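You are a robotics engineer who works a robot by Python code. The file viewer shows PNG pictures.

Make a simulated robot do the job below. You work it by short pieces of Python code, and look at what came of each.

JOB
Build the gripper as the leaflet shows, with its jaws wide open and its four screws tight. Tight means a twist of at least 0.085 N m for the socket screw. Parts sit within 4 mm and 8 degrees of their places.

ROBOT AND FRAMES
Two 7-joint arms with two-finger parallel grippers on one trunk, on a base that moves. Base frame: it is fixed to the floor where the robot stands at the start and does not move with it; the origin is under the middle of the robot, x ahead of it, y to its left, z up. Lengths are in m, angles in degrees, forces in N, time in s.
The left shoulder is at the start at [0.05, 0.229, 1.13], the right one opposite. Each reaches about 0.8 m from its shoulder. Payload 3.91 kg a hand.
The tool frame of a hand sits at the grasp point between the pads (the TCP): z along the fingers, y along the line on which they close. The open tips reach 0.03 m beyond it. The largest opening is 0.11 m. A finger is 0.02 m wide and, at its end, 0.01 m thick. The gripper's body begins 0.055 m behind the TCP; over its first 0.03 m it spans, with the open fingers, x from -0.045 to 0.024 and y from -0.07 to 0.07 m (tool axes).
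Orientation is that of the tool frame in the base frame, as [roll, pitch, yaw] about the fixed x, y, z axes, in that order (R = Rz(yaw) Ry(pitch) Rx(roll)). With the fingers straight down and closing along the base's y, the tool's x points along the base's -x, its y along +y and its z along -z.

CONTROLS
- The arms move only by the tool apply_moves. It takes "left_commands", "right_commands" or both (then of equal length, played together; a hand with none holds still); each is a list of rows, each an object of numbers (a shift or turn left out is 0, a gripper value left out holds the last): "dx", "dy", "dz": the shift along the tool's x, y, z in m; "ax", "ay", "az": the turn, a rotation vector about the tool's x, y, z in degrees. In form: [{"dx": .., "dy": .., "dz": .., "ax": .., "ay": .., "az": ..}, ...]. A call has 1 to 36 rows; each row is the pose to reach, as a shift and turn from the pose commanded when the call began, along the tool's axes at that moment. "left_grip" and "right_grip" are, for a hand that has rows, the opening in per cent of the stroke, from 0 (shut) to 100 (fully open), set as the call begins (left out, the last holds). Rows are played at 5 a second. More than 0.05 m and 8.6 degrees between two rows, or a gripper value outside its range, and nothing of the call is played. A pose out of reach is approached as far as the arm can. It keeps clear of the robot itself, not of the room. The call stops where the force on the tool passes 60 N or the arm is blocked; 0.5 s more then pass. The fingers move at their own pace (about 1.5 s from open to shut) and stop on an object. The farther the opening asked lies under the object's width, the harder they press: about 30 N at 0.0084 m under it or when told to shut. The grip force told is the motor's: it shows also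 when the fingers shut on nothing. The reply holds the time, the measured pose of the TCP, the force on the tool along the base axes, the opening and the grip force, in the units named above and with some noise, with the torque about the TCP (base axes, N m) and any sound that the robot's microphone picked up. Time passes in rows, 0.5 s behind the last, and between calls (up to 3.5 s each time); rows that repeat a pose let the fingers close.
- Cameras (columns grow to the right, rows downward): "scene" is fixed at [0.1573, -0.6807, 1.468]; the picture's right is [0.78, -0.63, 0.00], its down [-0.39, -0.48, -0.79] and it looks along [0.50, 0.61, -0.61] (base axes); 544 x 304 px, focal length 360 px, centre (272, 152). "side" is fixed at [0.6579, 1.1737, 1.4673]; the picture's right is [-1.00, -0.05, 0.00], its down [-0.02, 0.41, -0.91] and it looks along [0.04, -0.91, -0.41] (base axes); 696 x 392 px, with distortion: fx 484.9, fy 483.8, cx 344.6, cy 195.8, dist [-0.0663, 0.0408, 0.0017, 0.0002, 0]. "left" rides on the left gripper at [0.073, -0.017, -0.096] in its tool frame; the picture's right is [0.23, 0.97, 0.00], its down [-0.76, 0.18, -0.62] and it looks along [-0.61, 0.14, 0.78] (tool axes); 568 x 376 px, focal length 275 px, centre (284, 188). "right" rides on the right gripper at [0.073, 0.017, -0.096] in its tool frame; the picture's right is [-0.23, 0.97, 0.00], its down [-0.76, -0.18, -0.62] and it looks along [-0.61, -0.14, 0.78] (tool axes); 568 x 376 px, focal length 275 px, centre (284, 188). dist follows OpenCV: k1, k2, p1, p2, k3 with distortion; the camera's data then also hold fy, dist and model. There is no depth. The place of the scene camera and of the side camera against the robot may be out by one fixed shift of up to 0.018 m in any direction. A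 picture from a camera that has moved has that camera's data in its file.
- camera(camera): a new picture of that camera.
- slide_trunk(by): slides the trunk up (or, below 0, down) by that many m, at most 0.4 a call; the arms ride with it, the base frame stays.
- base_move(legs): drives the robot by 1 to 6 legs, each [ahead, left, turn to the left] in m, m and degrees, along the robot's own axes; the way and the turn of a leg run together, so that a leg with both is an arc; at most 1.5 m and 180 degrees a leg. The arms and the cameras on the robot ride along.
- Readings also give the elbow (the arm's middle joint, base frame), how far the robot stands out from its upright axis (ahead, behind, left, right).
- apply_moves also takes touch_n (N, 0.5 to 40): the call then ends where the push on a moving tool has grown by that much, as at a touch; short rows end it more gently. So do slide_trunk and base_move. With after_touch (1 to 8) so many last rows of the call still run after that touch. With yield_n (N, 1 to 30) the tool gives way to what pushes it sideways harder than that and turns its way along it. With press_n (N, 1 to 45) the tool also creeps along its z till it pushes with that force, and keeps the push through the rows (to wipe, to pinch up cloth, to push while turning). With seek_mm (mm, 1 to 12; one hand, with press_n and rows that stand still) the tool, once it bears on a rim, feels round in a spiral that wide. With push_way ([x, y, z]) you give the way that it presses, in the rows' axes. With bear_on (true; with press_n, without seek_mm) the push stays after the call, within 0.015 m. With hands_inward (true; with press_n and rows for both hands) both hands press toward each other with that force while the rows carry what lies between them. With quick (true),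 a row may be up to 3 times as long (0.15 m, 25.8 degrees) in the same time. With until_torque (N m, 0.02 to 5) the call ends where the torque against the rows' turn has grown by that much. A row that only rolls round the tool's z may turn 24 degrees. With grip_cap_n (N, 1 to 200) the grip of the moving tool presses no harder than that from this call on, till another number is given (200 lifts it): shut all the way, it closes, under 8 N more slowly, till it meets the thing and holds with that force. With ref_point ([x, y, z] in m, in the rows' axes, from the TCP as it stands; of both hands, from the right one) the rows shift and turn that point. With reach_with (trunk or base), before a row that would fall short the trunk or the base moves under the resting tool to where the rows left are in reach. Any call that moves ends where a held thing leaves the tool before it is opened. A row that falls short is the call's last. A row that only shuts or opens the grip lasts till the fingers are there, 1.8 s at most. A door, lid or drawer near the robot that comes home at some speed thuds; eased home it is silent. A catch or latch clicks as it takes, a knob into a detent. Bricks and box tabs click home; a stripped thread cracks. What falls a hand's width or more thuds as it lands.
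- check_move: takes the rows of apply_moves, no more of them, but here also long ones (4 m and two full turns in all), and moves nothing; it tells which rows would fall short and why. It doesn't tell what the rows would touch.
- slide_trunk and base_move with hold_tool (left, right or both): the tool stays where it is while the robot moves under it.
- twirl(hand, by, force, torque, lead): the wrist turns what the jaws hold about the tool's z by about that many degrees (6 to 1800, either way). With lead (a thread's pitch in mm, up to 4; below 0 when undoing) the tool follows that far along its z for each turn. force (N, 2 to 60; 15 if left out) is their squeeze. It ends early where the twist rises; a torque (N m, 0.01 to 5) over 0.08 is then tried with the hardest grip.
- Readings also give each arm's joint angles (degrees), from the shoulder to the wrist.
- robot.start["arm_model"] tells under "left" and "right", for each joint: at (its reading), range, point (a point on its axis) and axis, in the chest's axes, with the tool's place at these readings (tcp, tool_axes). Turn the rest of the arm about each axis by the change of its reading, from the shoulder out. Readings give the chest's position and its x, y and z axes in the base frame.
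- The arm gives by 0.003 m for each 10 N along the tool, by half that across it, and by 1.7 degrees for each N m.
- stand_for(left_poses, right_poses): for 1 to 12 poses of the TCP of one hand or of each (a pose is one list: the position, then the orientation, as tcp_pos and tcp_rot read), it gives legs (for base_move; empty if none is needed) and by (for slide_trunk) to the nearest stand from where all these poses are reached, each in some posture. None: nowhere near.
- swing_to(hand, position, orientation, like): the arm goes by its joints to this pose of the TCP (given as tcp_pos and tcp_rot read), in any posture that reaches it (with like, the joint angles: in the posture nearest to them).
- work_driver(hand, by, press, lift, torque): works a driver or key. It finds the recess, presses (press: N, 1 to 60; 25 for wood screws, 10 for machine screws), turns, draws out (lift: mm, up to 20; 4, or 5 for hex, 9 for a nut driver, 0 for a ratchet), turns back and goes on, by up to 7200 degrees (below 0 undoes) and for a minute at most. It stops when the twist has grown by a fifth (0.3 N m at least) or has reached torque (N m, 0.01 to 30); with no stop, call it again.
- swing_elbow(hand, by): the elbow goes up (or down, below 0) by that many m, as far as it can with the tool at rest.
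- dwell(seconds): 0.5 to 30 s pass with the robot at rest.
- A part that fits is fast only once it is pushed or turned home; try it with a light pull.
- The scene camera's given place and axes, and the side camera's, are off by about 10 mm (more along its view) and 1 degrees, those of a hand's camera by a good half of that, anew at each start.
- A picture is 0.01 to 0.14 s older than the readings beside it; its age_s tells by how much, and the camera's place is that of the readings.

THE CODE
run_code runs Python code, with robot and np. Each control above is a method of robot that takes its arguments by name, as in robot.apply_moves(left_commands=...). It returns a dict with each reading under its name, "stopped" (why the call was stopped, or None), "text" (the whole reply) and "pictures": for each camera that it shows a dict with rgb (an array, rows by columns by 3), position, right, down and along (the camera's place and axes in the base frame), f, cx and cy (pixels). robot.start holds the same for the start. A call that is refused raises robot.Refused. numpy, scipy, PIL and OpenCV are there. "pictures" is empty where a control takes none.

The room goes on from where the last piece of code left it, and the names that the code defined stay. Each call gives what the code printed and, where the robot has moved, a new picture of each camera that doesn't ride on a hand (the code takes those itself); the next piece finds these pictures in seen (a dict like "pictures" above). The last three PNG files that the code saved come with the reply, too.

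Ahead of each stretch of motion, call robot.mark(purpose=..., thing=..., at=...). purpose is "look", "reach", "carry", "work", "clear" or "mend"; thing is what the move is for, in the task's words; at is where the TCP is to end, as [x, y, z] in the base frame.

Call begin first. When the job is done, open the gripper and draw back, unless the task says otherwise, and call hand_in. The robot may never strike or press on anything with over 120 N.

Request:
begin()

```text
The code runs in /workdir/runs/start0.
clock: 0.0
left_tcp_pos: [0.3522, -0.0025, 1.088]
left_tcp_rot: [-179.9, 0.2, -180.0]
left_wrist_force: [-0.3, 0.9, 0.6]
left_ft_torque: [-0.01, -0.01, 0.03]
left_width: 0.11
left_gripper_force: 0.0
left_joint angles: [100.6, 14.0, -73.6, 103.6, -75.0, 105.7, -86.8]
left_elbow: [0.3516, 0.2896, 1.1907]
right_tcp_pos: [0.2737, -0.3127, 1.1322]
right_tcp_rot: [-180.0, 0.0, 179.9]
right_wrist_force: [0.1, 0.2, 0.8]
right_ft_torque: [-0.02, -0.01, 0.0]
right_width: 0.1101
right_gripper_force: 0.1
right_joint angles: [-0.9, 109.4, 35.2, 127.2, -53.1, 102.9, -132.1]
right_elbow: [0.0667, -0.5172, 1.2433]
trunk travel left (down, up): [-0.35, 0.153]
robot x, y, heading: [0.0027, -0.0018, 0.3]
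stands out: [0.413, 0.295, 0.342, 0.589]
chest position: [0.0002, -0.0009, 1.1304]
chest axes: [[1.0, 0.0, 0.0], [0.0, 1.0, 0.0], [0.0, 0.0, 1.0]]
at 0 s; pictures: scene, side
```

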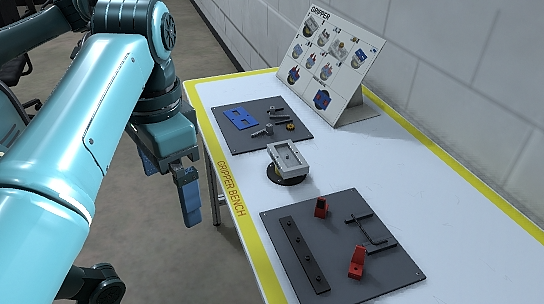

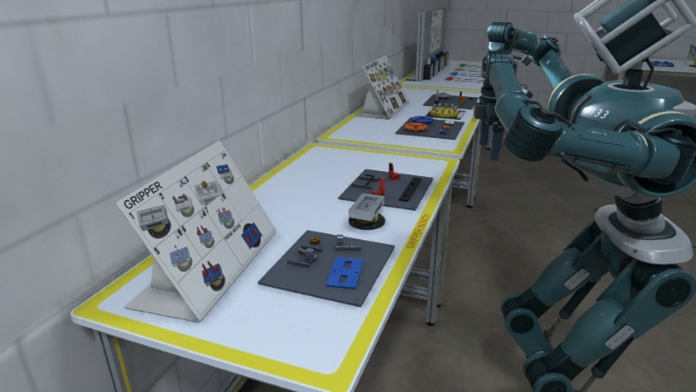

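```python
import numpy as np, cv2
from PIL import Image
print(robot.start.keys())
print(robot.start['arm_model'])
P={}
for c in ['scene','side','left','right']:
    r=robot.camera(camera=c)
    p=r['pictures'][c]; P[c]=p
    print(c,{k:v for k,v in p.items() if k!='rgb'}, p['rgb'].shape)
def save(im,name,s=1):
    im=np.asarray(im)
    if s!=1: im=cv2.resize(im,None,fx=s,fy=s,interpolation=cv2.INTER_CUBIC)
    Image.fromarray(im).save(name)
save(P['left']['rgb'],'l.png',2); save(P['right']['rgb'],'r.png',2); save(P['side']['rgb'][130:330,100:450],'s.png',4)
```

```text
dict_keys(['stopped', 'text', 'clock', 'left_tcp_pos', 'left_tcp_rot', 'left_wrist_force', 'left_ft_torque', 'left_width', 'left_gripper_force', 'left_joint angles', 'left_elbow', 'right_tcp_pos', 'right_tcp_rot', 'right_wrist_force', 'right_ft_torque', 'right_width', 'right_gripper_force', 'right_joint angles', 'right_elbow', 'trunk travel left (down, up)', 'robot x, y, heading', 'stands out', 'chest position', 'chest axes', 'pictures', 'arm_model'])
{'left': {'at': [100.64, 13.96, -73.56, 103.61, -75.03, 105.65, -86.79], 'range': [[-66.0, 170.0], [-23.0, 147.0], [-147.0, 147.0], [2.0, 144.0], [-164.0, 164.0], [-115.0, 115.0], [-172.0, 172.0]], 'point': [[0.05, 0.1646, 0.0], [0.05, 0.229, 0.0], [0.1387, 0.2514, 0.0167], [0.3492, 0.2852, 0.062], [0.3633, 0.1932, 0.0928], [0.3523, -0.0029, 0.1479], [0.3523, -0.0029, 0.0929]], 'axis': [[0.0, -1.0, 0.0], [-0.1847, 0.0, 0.9828], [-0.9538, -0.2413, -0.1792], [0.2442, -0.2746, -0.93], [0.0542, 0.9614, -0.2696], [0.9984, -0.056, 0.0009], [-0.0009, -0.0001, 1.0]], 'slides': [False, False, False, False, False, False, False], 'tcp': [0.3525, -0.0029, -0.0421], 'tool_axes': [[-1.0, 0.0, -0.0009], [0.0, 1.0, 0.0001], [0.0009, 0.0001, -1.0]]}, 'right': {'at': [-0.85,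 109.4, 35.21, 127.2, -53.06, 102.87, -132.08], 'range': [[-66.0, 170.0], [-23.0, 147.0], [-147.0, 147.0], [2.0, 144.0], [-164.0, 164.0], [-115.0, 115.0], [-172.0, 172.0]], 'point': [[0.05, -0.1646, 0.0], [0.05, -0.229, 0.0], [0.0505, -0.3167, 0.0309], [0.068, -0.5176, 0.1136], [0.1409, -0.4609, 0.1467], [0.2743, -0.3134, 0.1921], [0.2743, -0.3134, 0.1371]], 'axis': [[0.0, -1.0, 0.0], [-0.9999, 0.0, 0.0148], [0.0049, -0.9432, 0.3321], [-0.5651, 0.2713, 0.7791], [0.6541, 0.7229, 0.2227], [-0.7415, 0.671, -0.0001], [0.0001, -0.0001, -1.0]], 'slides': [False, False, False, False, False, False, False], 'tcp': [0.2743, -0.3134, 0.0021], 'tool_axes': [[-1.0, 0.0011, -0.0001], [0.0011, 1.0, -0.0001], [0.0001, -0.0001, -1.0]]}}
scene {'position': array([ 0.1573, -0.6807,  1.468 ]), 'right': array([ 0.7764, -0.6302,  0.    ]), 'down': array([-0.3871, -0.477 , -0.7891]), 'along': array([ 0.4973,  0.6127, -0.6143]), 'f': 360.5, 'cx': 272.0, 'cy': 152.0, 'age_s': 0.037} (304, 544, 3)
side {'position': array([0.6579, 1.1737, 1.4673]), 'right': array([-0.9989, -0.0475,  0.    ]), 'down': array([-0.0194,  0.4077, -0.9129]), 'along': array([ 0.0434, -0.9119, -0.4082]), 'f': 484.9, 'cx': 344.6, 'cy': 195.8, 'fy': 483.8, 'dist': array([-0.0663,  0.0408,  0.0017,  0.0002,  0.    ]), 'model': 'radial', 'age_s': 0.035} (392, 696, 3)
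left {'position': array([ 0.2793, -0.0192,  1.1841]), 'right': array([-2.286e-01,  9.735e-01, -9.000e-04]), 'down': array([0.7596, 0.179 , 0.6252]), 'along': array([ 0.6088,  0.1421, -0.7805]), 'f': 275.3, 'cx': 284.0, 'cy': 188.0, 'age_s': 0.018} (376, 568, 3)
right {'position': array([ 0.2018, -0.2974,  1.2267]), 'right': array([2.279e-01, 9.737e-01, 4.000e-04]), 'down': array([ 0.7617, -0.1784,  0.6229]), 'along': array([ 0.6066, -0.1416, -0.7823]), 'f': 275.3, 'cx': 284.0, 'cy': 188.0, 'age_s': 0.026} (376, 568, 3)
at 0 s; pictures: l.png, r.png, s.png
```

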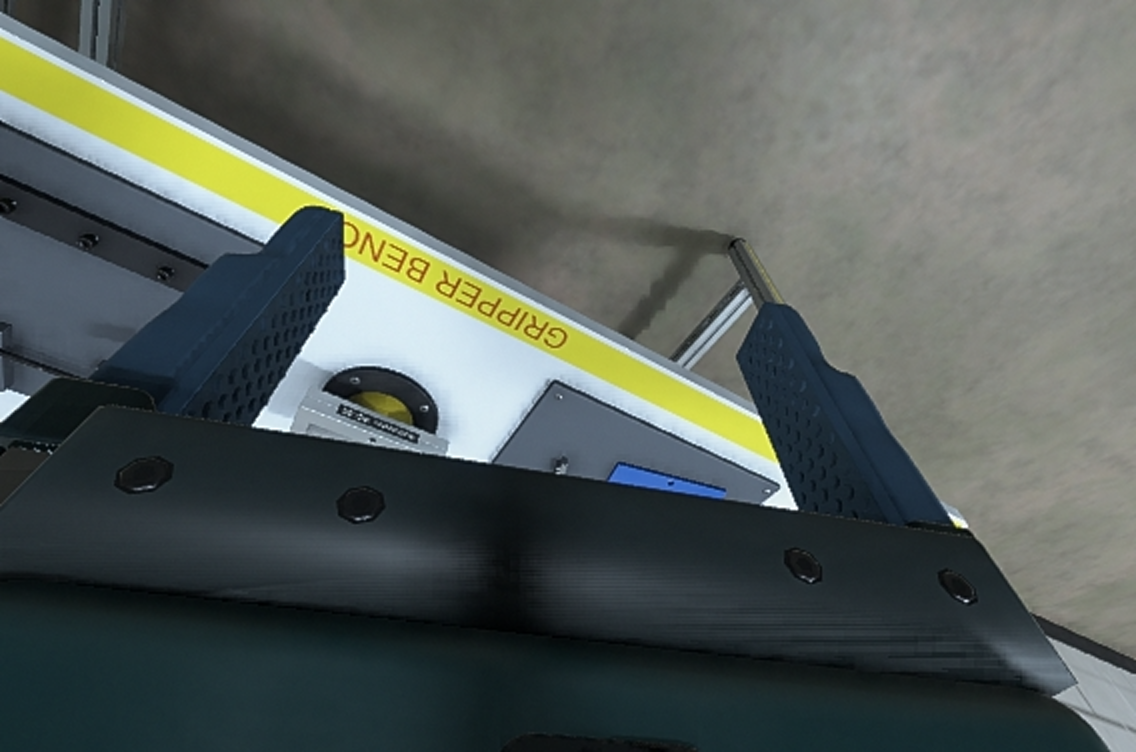

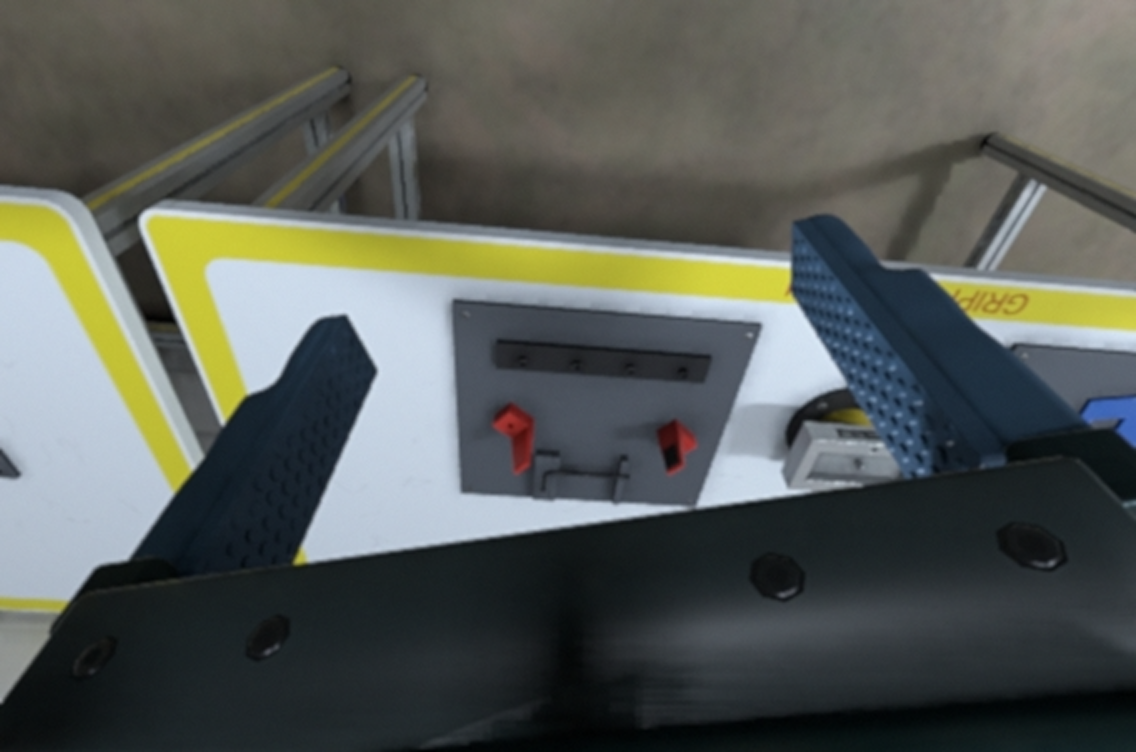

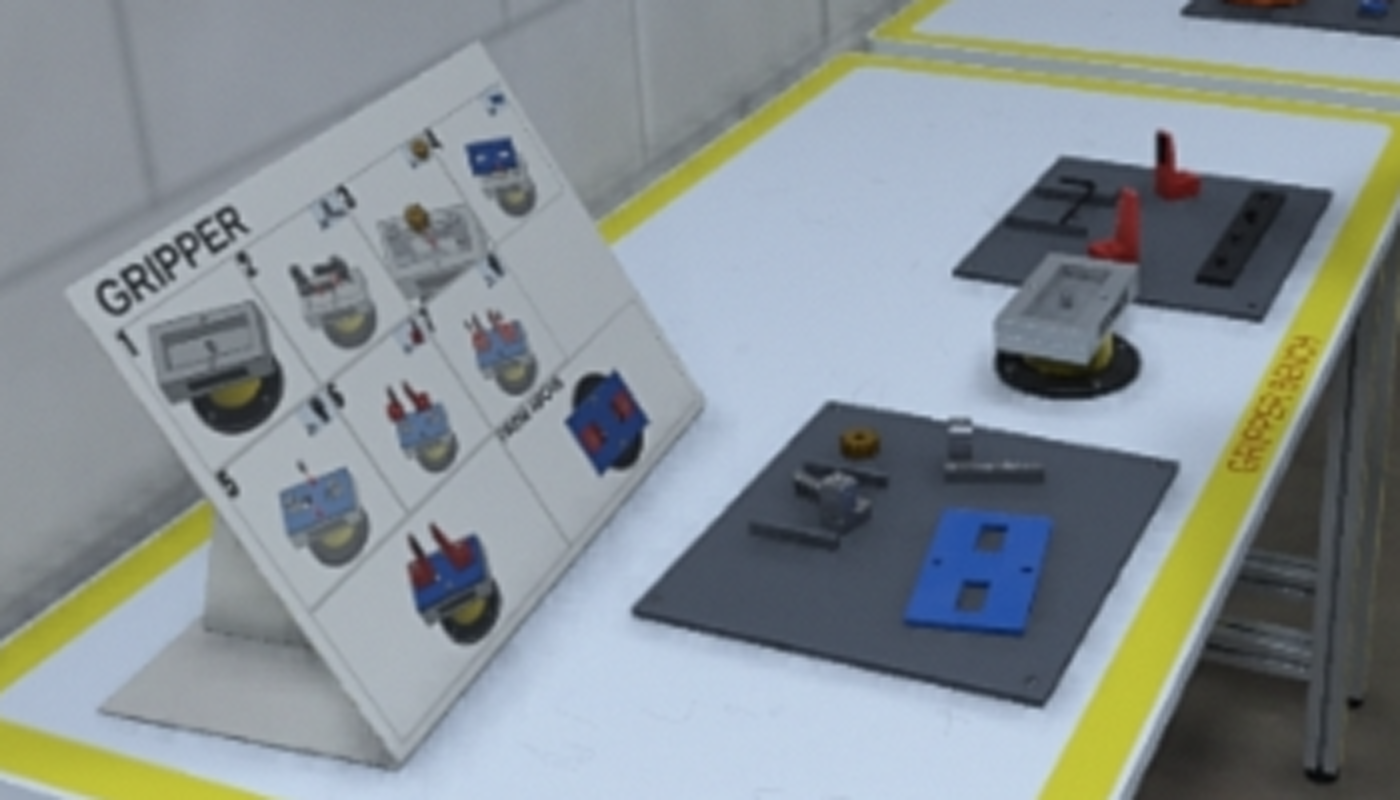

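```python
def avg(c,n=8):
    ims=[];p=None
    for i in range(n):
        p=robot.camera(camera=c)['pictures'][c]; ims.append(p['rgb'].astype(np.float32))
    p=dict(p); p['rgb']=np.clip(np.mean(ims,0)+.5,0,255).astype(np.uint8); return p
S0=avg('scene'); D0=avg('side')
save(S0['rgb'][0:135,265:395],'a.png',8)
save(S0['rgb'][85:195,200:330],'b.png',8)
save(S0['rgb'][180:304,250:435],'c.png',7)
print(robot.camera(camera='scene')['clock'])
```

```text
Traceback (most recent call last):
  File "code2", line 11, in <module>
    print(robot.camera(camera='scene')['clock'])
          ~~~~~~~~~~~~~~~~~~~~~~~~~~~~^^^^^^^^^
KeyError: 'clock'
at 0 s; pictures: a.png, b.png, c.png
```

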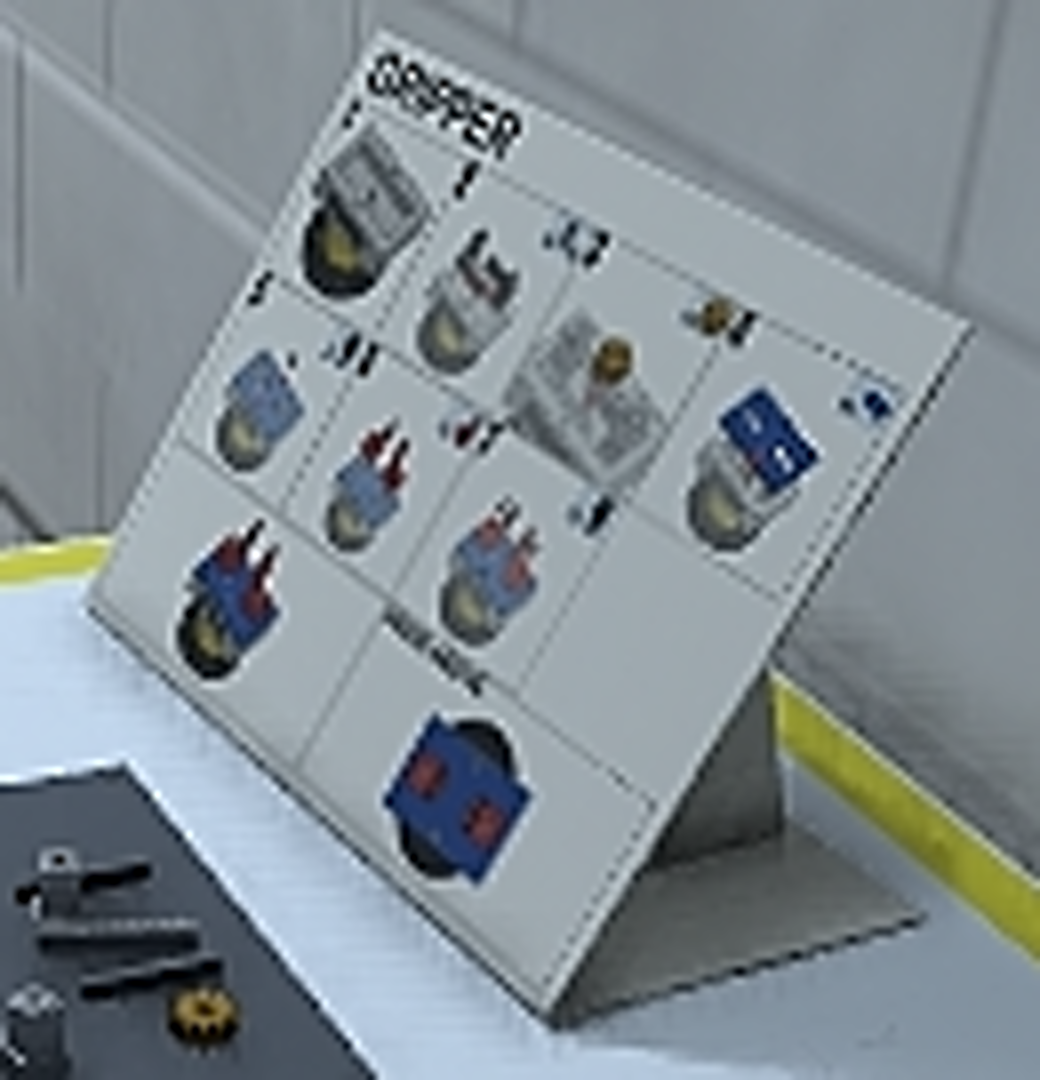

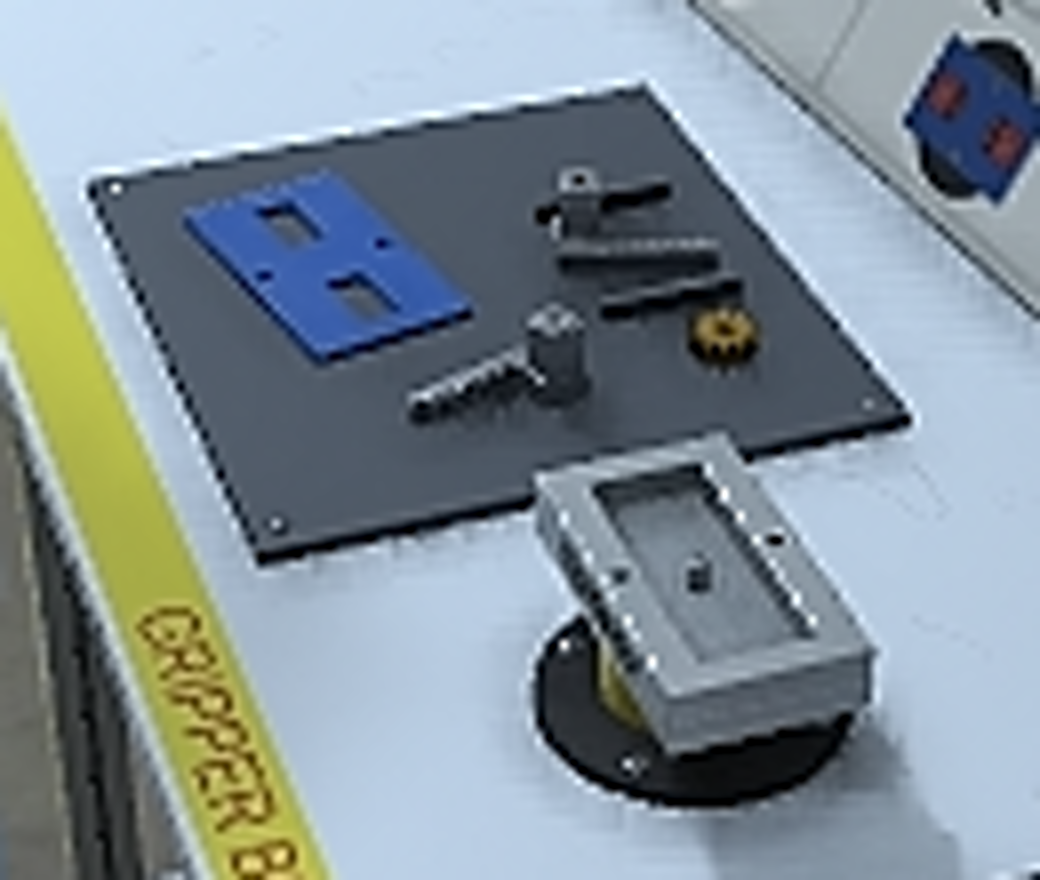

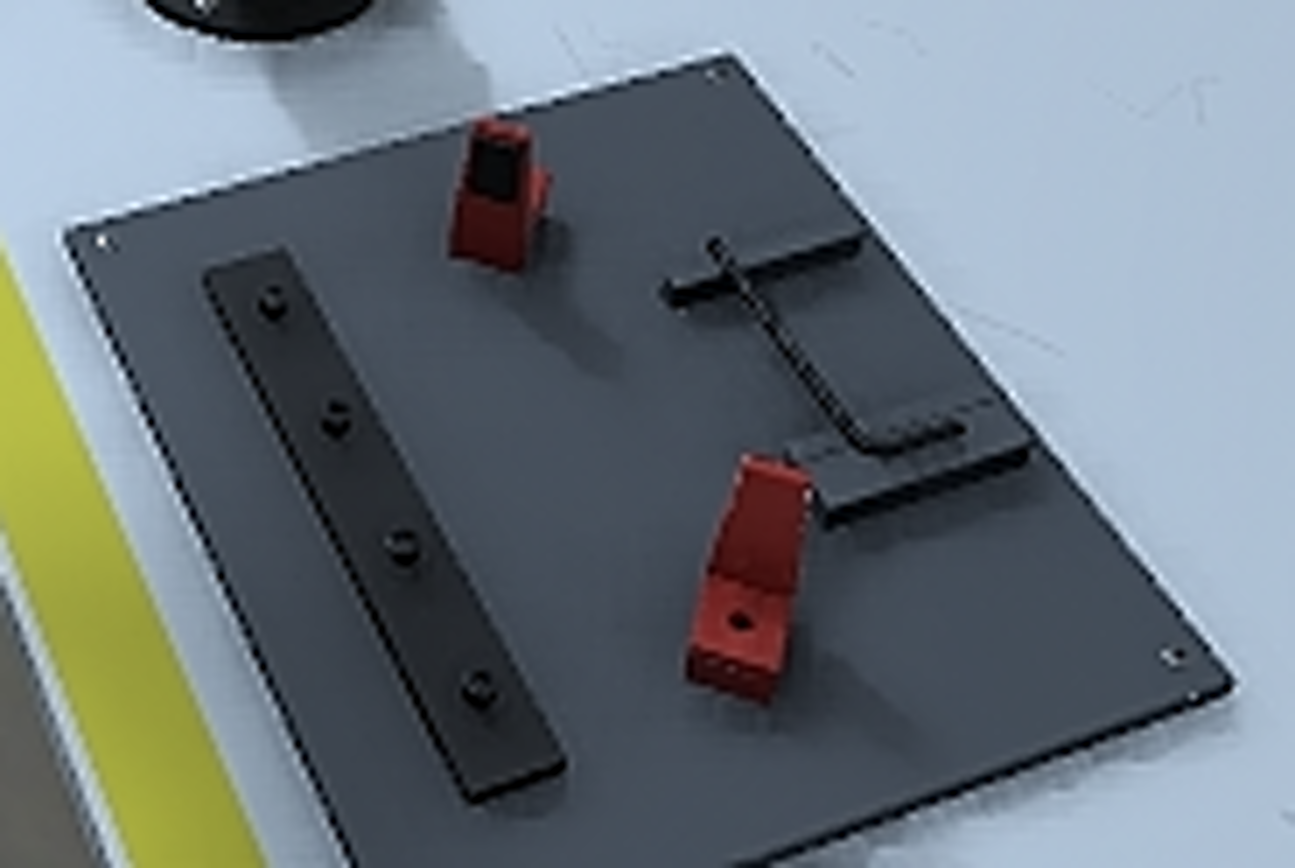

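```python
from scipy.spatial.transform import Rotation as Rot
def ray(p,u,v):
    if 'dist' in p:
        K=np.array([[p['f'],0,p['cx']],[0,p['fy'],p['cy']],[0,0,1]])
        x,y=cv2.undistortPoints(np.array([[[u,v]]],float),K,np.array(p['dist']))[0,0]
    else: x,y=(u-p['cx'])/p['f'],(v-p['cy'])/p['f']
    d=p['right']*x+p['down']*y+p['along']; return np.array(p['position']),d/np.linalg.norm(d)
def proj(p,X):
    X=np.atleast_2d(X)-p['position']; c=np.stack([X@p['right'],X@p['down'],X@p['along']],1)
    if 'dist' in p:
        K=np.array([[p['f'],0,p['cx']],[0,p['fy'],p['cy']],[0,0,1]])
        return cv2.projectPoints(c,np.zeros(3),np.zeros(3),K,np.array(p['dist']))[0][:,0]
    return np.stack([p['cx']+p['f']*c[:,0]/c[:,2],p['cy']+p['f']*c[:,1]/c[:,2]],1)
def tri(obs):
    A=np.zeros((3,3));b=np.zeros(3);R=[]
    for p,u,v in obs:
        o,d=ray(p,u,v);M=np.eye(3)-np.outer(d,d);A+=M;b+=M@o;R.append((o,M))
    X=np.linalg.solve(A,b); return X,[round(float(np.linalg.norm(M@(X-o))),4) for o,M in R]
def onz(p,u,v,z):
    o,d=ray(p,u,v); return o+d*(z-o[2])/d[2]
np.set_printoptions(precision=4,suppress=True,linewidth=150)
sb=lambda u,v:(S0,200+u/8,85+v/8); sa=lambda u,v:(S0,265+u/8,v/8); sc=lambda u,v:(S0,250+u/7,180+v/7); sd=lambda u,v:(D0,100+u/4,130+v/4)
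for n,o in dict(m1=[sb(90,182),sd(1045,698)],m2=[sb(645,85),sd(635,607)],m3=[sb(910,415),sd(830,401)],m4=[sb(260,553),sd(1178,463)],
  pin=[sb(724,328),sd(859,438)],post=[sb(555,320),sd(960,424)],post2=[sb(577,180),sd(840,483)],
  h1=[sb(535,472),sd(1090,333)],h2=[sb(722,432),sd(997,320)],h3=[sb(875,648),sd(1048,253)],h4=[sb(668,698),sd(1138,266)],
  c1=[sb(187,215),sd(1025,627)],c2=[sb(333,172),sd(908,618)],c3=[sb(472,308),sd(945,508)],c4=[sb(322,353),sd(1052,516)],
  n1=[sc(66,232),sd(1260,316)],n2=[sc(732,53),sd(953,271)],n3=[sc(1235,680),sd(1063,156)],
  j1=[sc(503,125),sd(1128,190)],j2=[sc(778,463),sd(1163,132)],
  L1=[sa(378,32),sd(67,292)],L2=[sa(972,322),sd(477,42)],L3=[sa(550,1012),sd(705,400)],L4=[sa(88,595),sd(400,755)]).items():
    print(n,*tri(o))
```

```text
m1 [0.6698 0.2966 0.8162] [0.0076, 0.0076]
m2 [0.9152 0.212  0.8125] [0.0079, 0.0079]
m3 [ 0.8282 -0.0519  0.8126] [0.0069, 0.0069]
m4 [0.5831 0.0345 0.8155] [0.0057, 0.0057]
pin [0.7991 0.025  0.8257] [0.0069, 0.0069]
post [0.7292 0.045  0.8489] [0.0066, 0.0066]
post2 [0.8012 0.1212 0.8476] [0.0077, 0.0077]
h1 [ 0.6437 -0.0502  0.8713] [0.0068, 0.0068]
h2 [ 0.7098 -0.0725  0.8699] [0.0073, 0.0073]
h3 [ 0.6733 -0.1908  0.8693] [0.0049, 0.0049]
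h4 [ 0.6054 -0.1677  0.87  ] [0.0051, 0.0051]
c1 [0.6823 0.2377 0.8224] [0.0077, 0.0077]
c2 [0.751  0.2285 0.821 ] [0.0083, 0.0083]
c3 [0.7354 0.1064 0.8209] [0.0063, 0.0063]
c4 [0.6676 0.1162 0.8228] [0.0069, 0.0069]
n1 [ 0.5067 -0.1971  0.8147] [0.0036, 0.0036]
n2 [ 0.7528 -0.2824  0.8121] [0.0061, 0.0061]
n3 [ 0.6637 -0.5495  0.8129] [0.0053, 0.0053]
j1 [ 0.6095 -0.2981  0.8792] [0.0044, 0.0044]
j2 [ 0.5753 -0.4414  0.8776] [0.0044, 0.0044]
L1 [1.1614 0.3215 1.0676] [0.0076, 0.0076]
L2 [ 1.0677 -0.0869  1.0704] [0.0075, 0.0075]
L3 [ 0.9188 -0.0514  0.812 ] [0.0073, 0.0073]
L4 [1.0125 0.3567 0.8129] [0.0085, 0.0085]
at 0 s; pictures: none, as the robot has not moved
```

```python
def ony(p,u,v,y):
    o,d=ray(p,u,v); return o+d*(y-o[1])/d[1]
for uv in [(183,83),(215,172),(266,303)]: print('edge scene',onz(S0,*uv,0.808))
for uv in [(352,391),(410,268),(459,160)]: print('edge side',onz(D0,*uv,0.808))
for uv in [(506,322),(540,280),(575,250),(594,222),(525,385),(575,110)]: print('leg',ony(D0,*uv,0.13))
for uv in [(0,20),(200,118),(380,207)]: print('edge left',onz(P['left'],*uv,0.808))
for uv in [(80,100),(250,116),(560,140)]: print('edge right',onz(P['right'],*uv,0.808))
save(D0['rgb'][:,380:],'a.png',3)
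# rectify leaflet from both cameras
def rect(p,c,W=1260,H=900):
    M=cv2.getPerspectiveTransform(np.float32(c),np.float32([[0,0],[W,0],[W,H],[0,H]]))
    return cv2.warpPerspective(p['rgb'],M,(W,H),flags=cv2.INTER_CUBIC)
save(rect(D0,[sd(67,292)[1:],sd(477,42)[1:],sd(705,400)[1:],sd(400,755)[1:]]),'b.png')
```

```text
edge scene [0.6983 0.5439 0.808 ]
edge scene [0.5114 0.0072 0.808 ]
edge scene [ 0.3824 -0.3849  0.808 ]
edge side [0.675 0.542 0.808]
edge side [0.5435 0.1359 0.808 ]
edge side [ 0.2863 -0.6737  0.808 ]
leg [0.2796 0.13   0.6426]
leg [0.2125 0.13   0.7771]
leg [0.1415 0.13   0.8666]
leg [0.1111 0.13   0.9446]
leg [0.1941 0.13   0.4211]
leg [0.2077 0.13   1.2154]
edge left [ 0.4027 -0.3339  0.808 ]
edge left [ 0.4737 -0.0995  0.808 ]
edge left [0.5758 0.2326 0.808 ]
edge right [ 0.2846 -0.6412  0.808 ]
edge right [ 0.3698 -0.3927  0.808 ]
edge right [0.532  0.1096 0.808 ]
at 0 s; pictures: a.png, b.png
```

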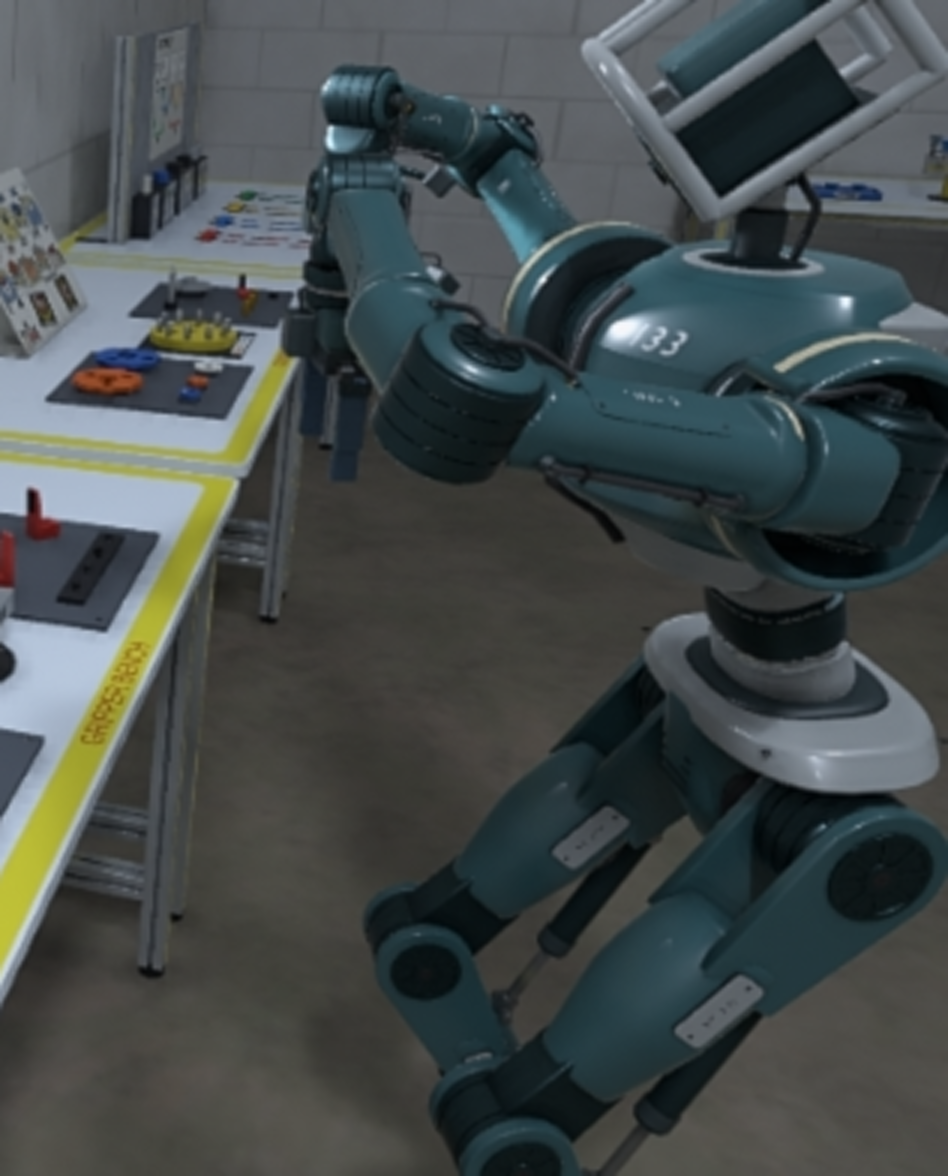

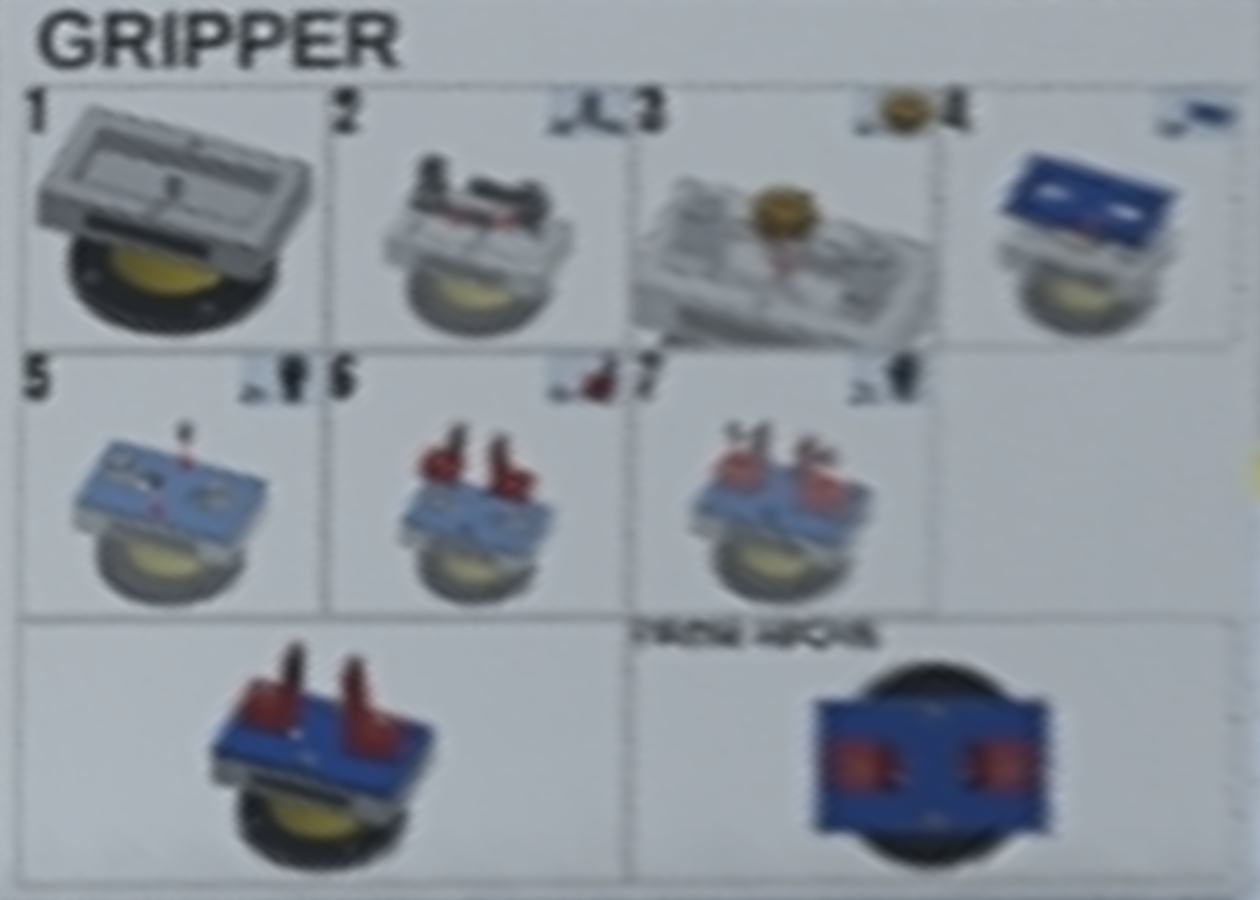

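```python
TH=np.radians(-18.2)
RT=Rot.from_euler('z',TH).as_matrix()   # table->base
def B(p): return RT@np.asarray(p,float)
def T(p): return RT.T@np.asarray(p,float)
robot.mark(purpose='reach',thing='the bench with the gripper parts',at=list(B([0.55,0.095,1.088])))
st=robot.base_move(legs=[[0.211,0.062,-18.5]])
print(st['text'])
VL=[];VR=[]
def snap(h,n=4):
    p=avg(h,n); p['tcp']=np.array(st[h+'_tcp_pos']); p['rot']=np.array(st[h+'_tcp_rot']); p['w']=st[h+'_width']
    (VL if h=='left' else VR).append(p); return p
pl=snap('left'); pr=snap('right')
save(pl['rgb'],'l.png',2); save(pr['rgb'],'r.png',2)
print(robot.camera(camera='left').keys())
```

```text
clock: 2.0
left_tcp_pos: [0.5477, -0.0864, 1.0875]
left_tcp_rot: [-180.0, 0.0, 161.5]
left_wrist_force: [-0.7, 0.0, -1.1]
left_ft_torque: [-0.04, -0.02, -0.01]
left_width: 0.11
left_gripper_force: 0.0
left_joint angles: [100.6, 13.9, -73.6, 103.6, -75.0, 105.7, -86.8]
left_elbow: [0.6345, 0.1872, 1.1913]
right_tcp_pos: [0.3758, -0.3579, 1.132]
right_tcp_rot: [179.9, 0.0, 161.4]
right_wrist_force: [-0.1, 0.8, 0.2]
right_ft_torque: [-0.04, 0.07, 0.01]
right_width: 0.1101
right_gripper_force: 0.0
right_joint angles: [-0.9, 109.4, 35.2, 127.2, -53.1, 102.9, -132.1]
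right_elbow: [0.1167, -0.4845, 1.2423]
trunk travel left (down, up): [-0.35, 0.153]
robot x, y, heading: [0.2184, 0.0262, -18.6]
stands out: [0.413, 0.295, 0.342, 0.589]
chest position: [0.214, 0.0281, 1.129]
chest axes: [[0.9483, -0.3174, -0.0003], [0.3174, 0.9483, 0.0], [0.0003, 0.0, 1.0]]
dict_keys(['stopped', 'text', 'taken', 'pictures'])
at 2 s; pictures: scene, side, l.png, r.png
```

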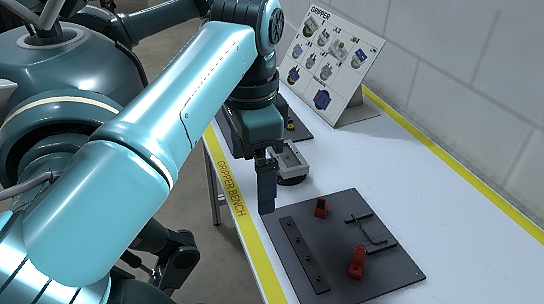

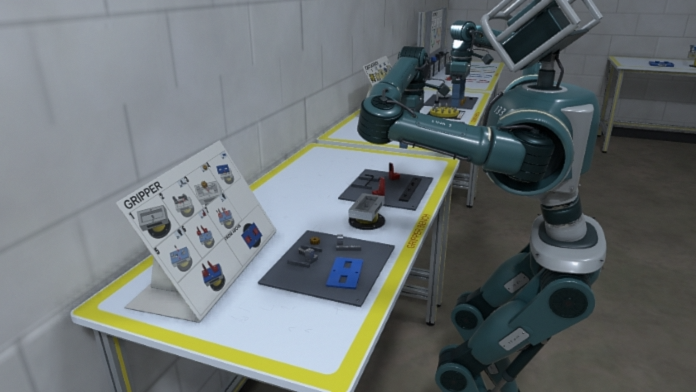

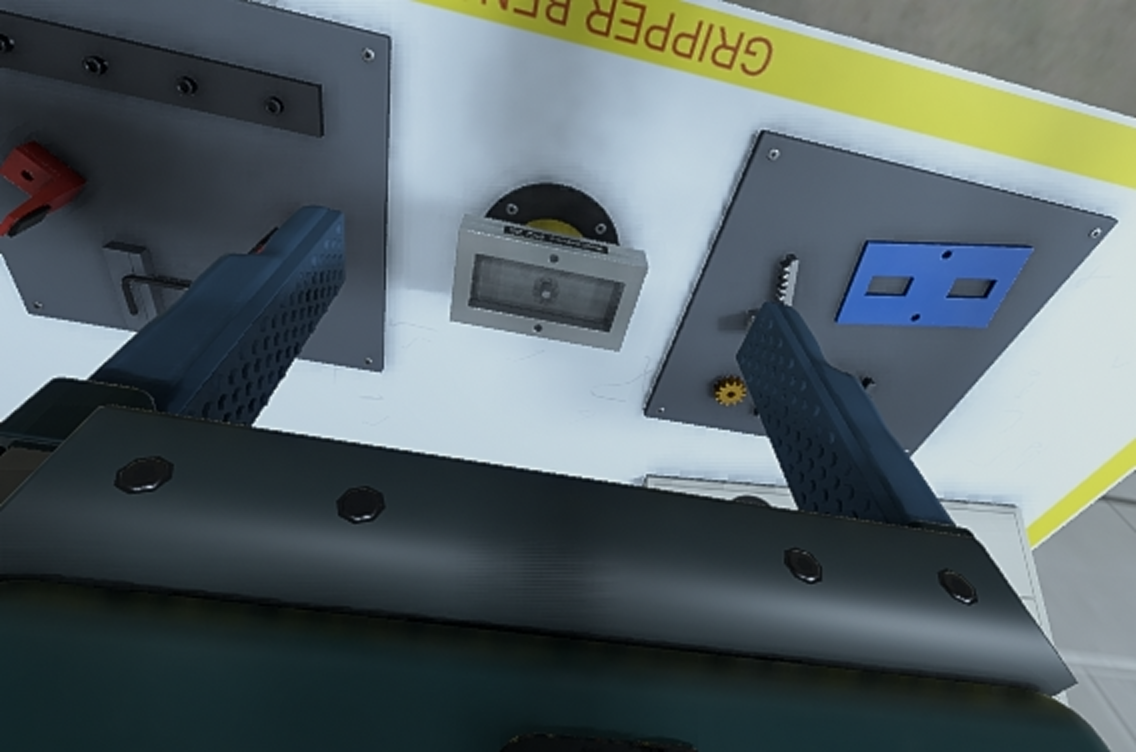

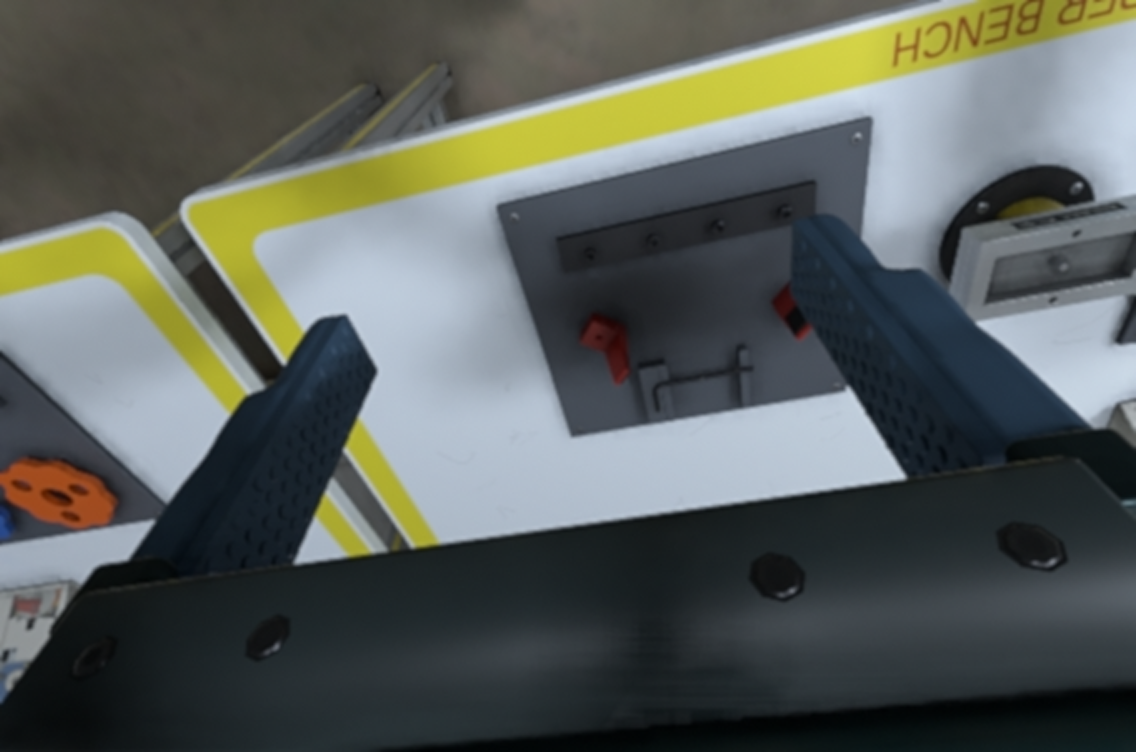

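```python
def Rrpy(r): return Rot.from_euler('xyz',r,degrees=True).as_matrix()
RD=np.diag([-1.,1,-1])
def Rt(yaw=0,tilt=0,side=0):
    "tool orientation in base: yaw about z (table frame), tilt>0 fingers toward tool -x"
    return RT@Rot.from_euler('z',yaw,degrees=True).as_matrix()@Rot.from_euler('x',side,degrees=True).as_matrix()@Rot.from_euler('y',-tilt,degrees=True).as_matrix()@RD
def pose(h): return np.array(st[h+'_tcp_pos']),Rrpy(st[h+'_tcp_rot'])
CAM={}
for h,p in (('left',pl),('right',pr)):
    X,R=pose(h); CAM[h]=(R.T@(p['position']-X),R.T@np.stack([p['right'],p['down'],p['along']],1)); print(CAM[h])
def vcam(h,X,R):
    t,C=CAM[h]; C=R@C
    return dict(position=X+R@t,right=C[:,0],down=C[:,1],along=C[:,2],f=275.3,cx=284.,cy=188.)
L1=np.array([1.1614,0.3215,1.0676]);L2=np.array([1.0677,-0.0869,1.0704]);L3=np.array([0.9188,-0.0514,0.812]);L4=np.array([1.0125,0.3567,0.8129])
print([T(x) for x in (L1,L2,L3,L4)])
def Lp(a,b): return (L1*(1-a)+L2*a)*(1-b)+(L4*(1-a)+L3*a)*b
X=B([0.85,0.47,1.05]);R=Rt(0,36)
vc=vcam('left',X,R); im=pl['rgb'].copy()
for a in (0.02,.26,.5,.74,.98):
    q=proj(vc,[Lp(a,.1),Lp(a,.98)]).astype(int); cv2.line(im,tuple(q[0]),tuple(q[1]),(255,0,0),1)
for b in (.1,.39,.69,.98):
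    q=proj(vc,[Lp(0,b),Lp(1,b)]).astype(int); cv2.line(im,tuple(q[0]),tuple(q[1]),(255,0,0),1)
save(im,'a.png',2)
def rows_for(h,way,v=0.04,w=7.5,start=None,ease=True,n=None,blend=0.03):
    "way: list of (X,R) in base; returns rows along a rounded path"
    X0,R0=start if start is not None else pose(h)
    pts=[(X0,R0)]+[(np.asarray(a,float),b) for a,b in way]
    seg=[max(np.linalg.norm(b[0]-a[0])/v,np.degrees(Rot.from_matrix(a[1].T@b[1]).magnitude())/w,1e-3) for a,b in zip(pts,pts[1:])]
    s=np.r_[0,np.cumsum(seg)]; tot=s[-1]
    if n is None: n=int(np.ceil(tot+(1 if ease and tot>1.5 else 0)))
    n=max(n,1)
    wts=np.ones(n)
    if ease and n>=3: wts[0]=.5; wts[-1]=.5
    ss=np.cumsum(wts)/wts.sum()*tot
    rows=[]
    for x in ss:
        i=min(np.searchsorted(s,x,side='left')-1,len(seg)-1); i=max(i,0); f=min((x-s[i])/seg[i],1)
        a,b=pts[i],pts[i+1]
        X=a[0]+(b[0]-a[0])*f; R=a[1]@Rot.from_rotvec(Rot.from_matrix(a[1].T@b[1]).as_rotvec()*f).as_matrix()
        d=R0.T@(X-X0); r=np.degrees(Rot.from_matrix(R0.T@R).as_rotvec())
        rows.append(dict(dx=float(d[0]),dy=float(d[1]),dz=float(d[2]),ax=float(r[0]),ay=float(r[1]),az=float(r[2])))
    return rows
def chk(h,way,**k):
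    r=robot.check_move(**{h+'_commands':rows_for(h,way,**k)}); print(r['text']); return r
chk('left',[(X,R)])
```

```text
(array([ 0.0714, -0.0188, -0.0945]), array([[ 0.2266, -0.7611, -0.6078],
       [ 0.974 ,  0.1769,  0.1415],
       [-0.0001, -0.624 ,  0.7814]]))
(array([ 0.074 ,  0.0188, -0.0948]), array([[-0.2252, -0.7627, -0.6064],
       [ 0.9742, -0.1752, -0.1417],
       [ 0.0019, -0.6227,  0.7825]]))
[array([1.0029, 0.6682, 1.0676]), array([1.0414, 0.2509, 1.0704]), array([0.8889, 0.2381, 0.812 ]), array([0.8504, 0.6551, 0.8129])]
every row is in reach
at 2 s; pictures: scene, side, a.png
```

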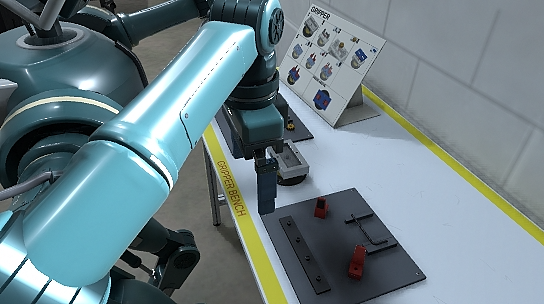

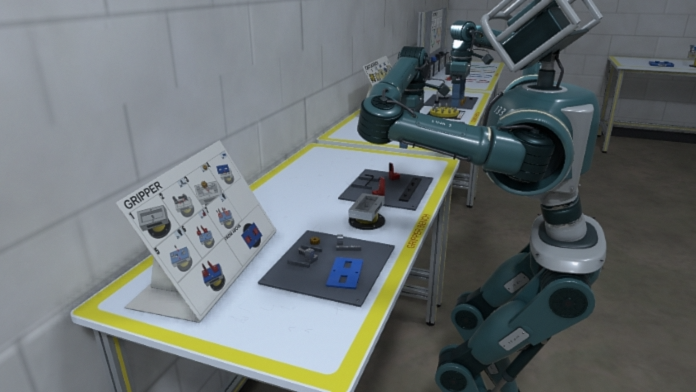

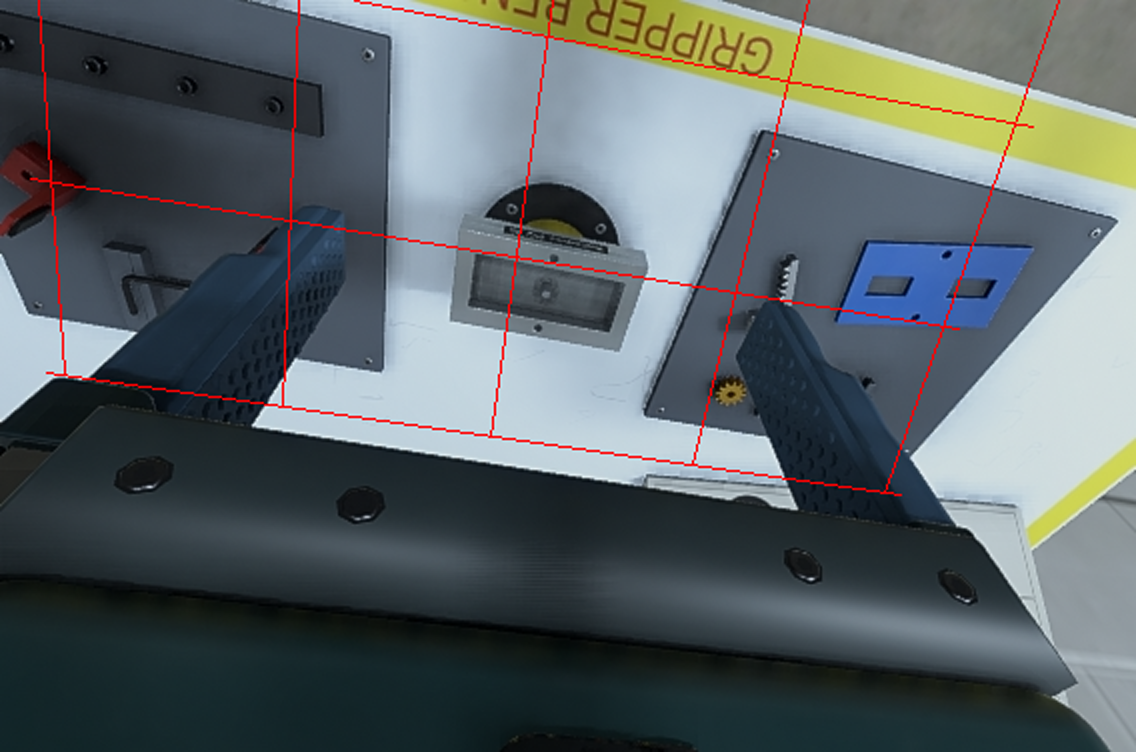

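```python
for i in range(4):
    r=robot.camera(camera='left'); p=r['pictures']['left']; print(r['text'],r['taken'],p['position'],p['along'],p['right'])
print(pl['position'],pl['along'])
print(type(st['left_tcp_pos']),st['left_tcp_pos'],st['left_tcp_rot'])
print(seen.keys())
```

```text
taken  [ 0.474  -0.0816  1.182 ] [ 0.6213 -0.0587 -0.7814] [0.0942 0.9956 0.0001]
taken  [ 0.474  -0.0816  1.182 ] [ 0.6213 -0.0587 -0.7814] [0.0942 0.9956 0.0001]
taken  [ 0.474  -0.0816  1.182 ] [ 0.6213 -0.0587 -0.7814] [0.0942 0.9956 0.0001]
taken  [ 0.474  -0.0816  1.182 ] [ 0.6213 -0.0587 -0.7814] [0.0942 0.9956 0.0001]
[ 0.474  -0.0816  1.182 ] [ 0.6213 -0.0587 -0.7814]
<class 'list'> [0.5477, -0.0864, 1.0875] [-180.0, 0.0, 161.5]
dict_keys(['scene', 'side'])
at 2 s; pictures: none, as the robot has not moved
```

```python
CAM0={}
for h in ('left','right'):
    p=P[h]; X=np.array(robot.start[h+'_tcp_pos']); R=Rrpy(robot.start[h+'_tcp_rot'])
    CAM0[h]=(R.T@(p['position']-X),R.T@np.stack([p['right'],p['down'],p['along']],1)); print(CAM0[h])
CAM=dict(CAM0)
LOG=[]
def brief(h):
    X,R=pose(h); e=Rot.from_matrix(RT.T@R@RD.T).as_euler('xyz',degrees=True)
    print(h,'t',st['clock'],'T',T(X),'rpy',e.round(1),'F',T(st[h+'_wrist_force']).round(1),'M',T(st[h+'_ft_torque']).round(2),'w',st[h+'_width'],'g',st[h+'_gripper_force'],'stop',st['stopped'])
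    extra=[l for l in st['text'].split('\n') if not l.startswith(('clock','left_','right_','trunk travel','robot x','stands out','chest'))]
    if extra: print('  ',extra)
def go(h,way,grip=None,v=0.04,w=7.5,n=None,ease=True,hold=0,**k):
    global st
    rows=rows_for(h,way,v=v,w=w,n=n,ease=ease); rows+= [rows[-1]]*hold
    a={h+'_commands':rows}
    if grip is not None: a[h+'_grip']=grip
    st=robot.apply_moves(**a,**k); LOG.append({x:y for x,y in st.items() if x!='pictures'}); brief(h); return st
X=B([0.85,0.47,1.05]);R=Rt(0,36)
robot.mark(purpose='look',thing='the leaflet',at=list(X))
go('left',[(X,R)])
print(st['pictures'].keys(), st['left_joint angles'])
pl=snap('left',8)
X,R=pose('left'); print(R.T@(pl['position']-X))
save(pl['rgb'][:260][::-1,::-1],'l.png',3)
```

```text
(array([ 0.0726, -0.0169, -0.0963]), array([[ 0.2286, -0.7618, -0.6061],
       [ 0.9735,  0.1779,  0.1435],
       [-0.0016, -0.6229,  0.7824]]))
(array([ 0.0719,  0.0152, -0.0945]), array([[-0.2262, -0.762 , -0.6068],
       [ 0.9741, -0.1771, -0.1405],
       [-0.0004, -0.6229,  0.7823]]))
left t 5.3 T [0.8496 0.4678 1.0516] rpy [ -0.  -36.   -0.3] F [0.9 0.1 0.6] M [ 0.03 -0.01  0.01] w 0.11 g 0.1 stop None
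   ["left joints allow a turn about the tool's z of: [10.0, -330.0]"]
dict_keys([]) [93.6, 51.5, -81.6, 71.6, -104.2, 67.6, -158.5]
[ 0.0718 -0.0172 -0.095 ]
at 5 s; pictures: scene, side, l.png
```

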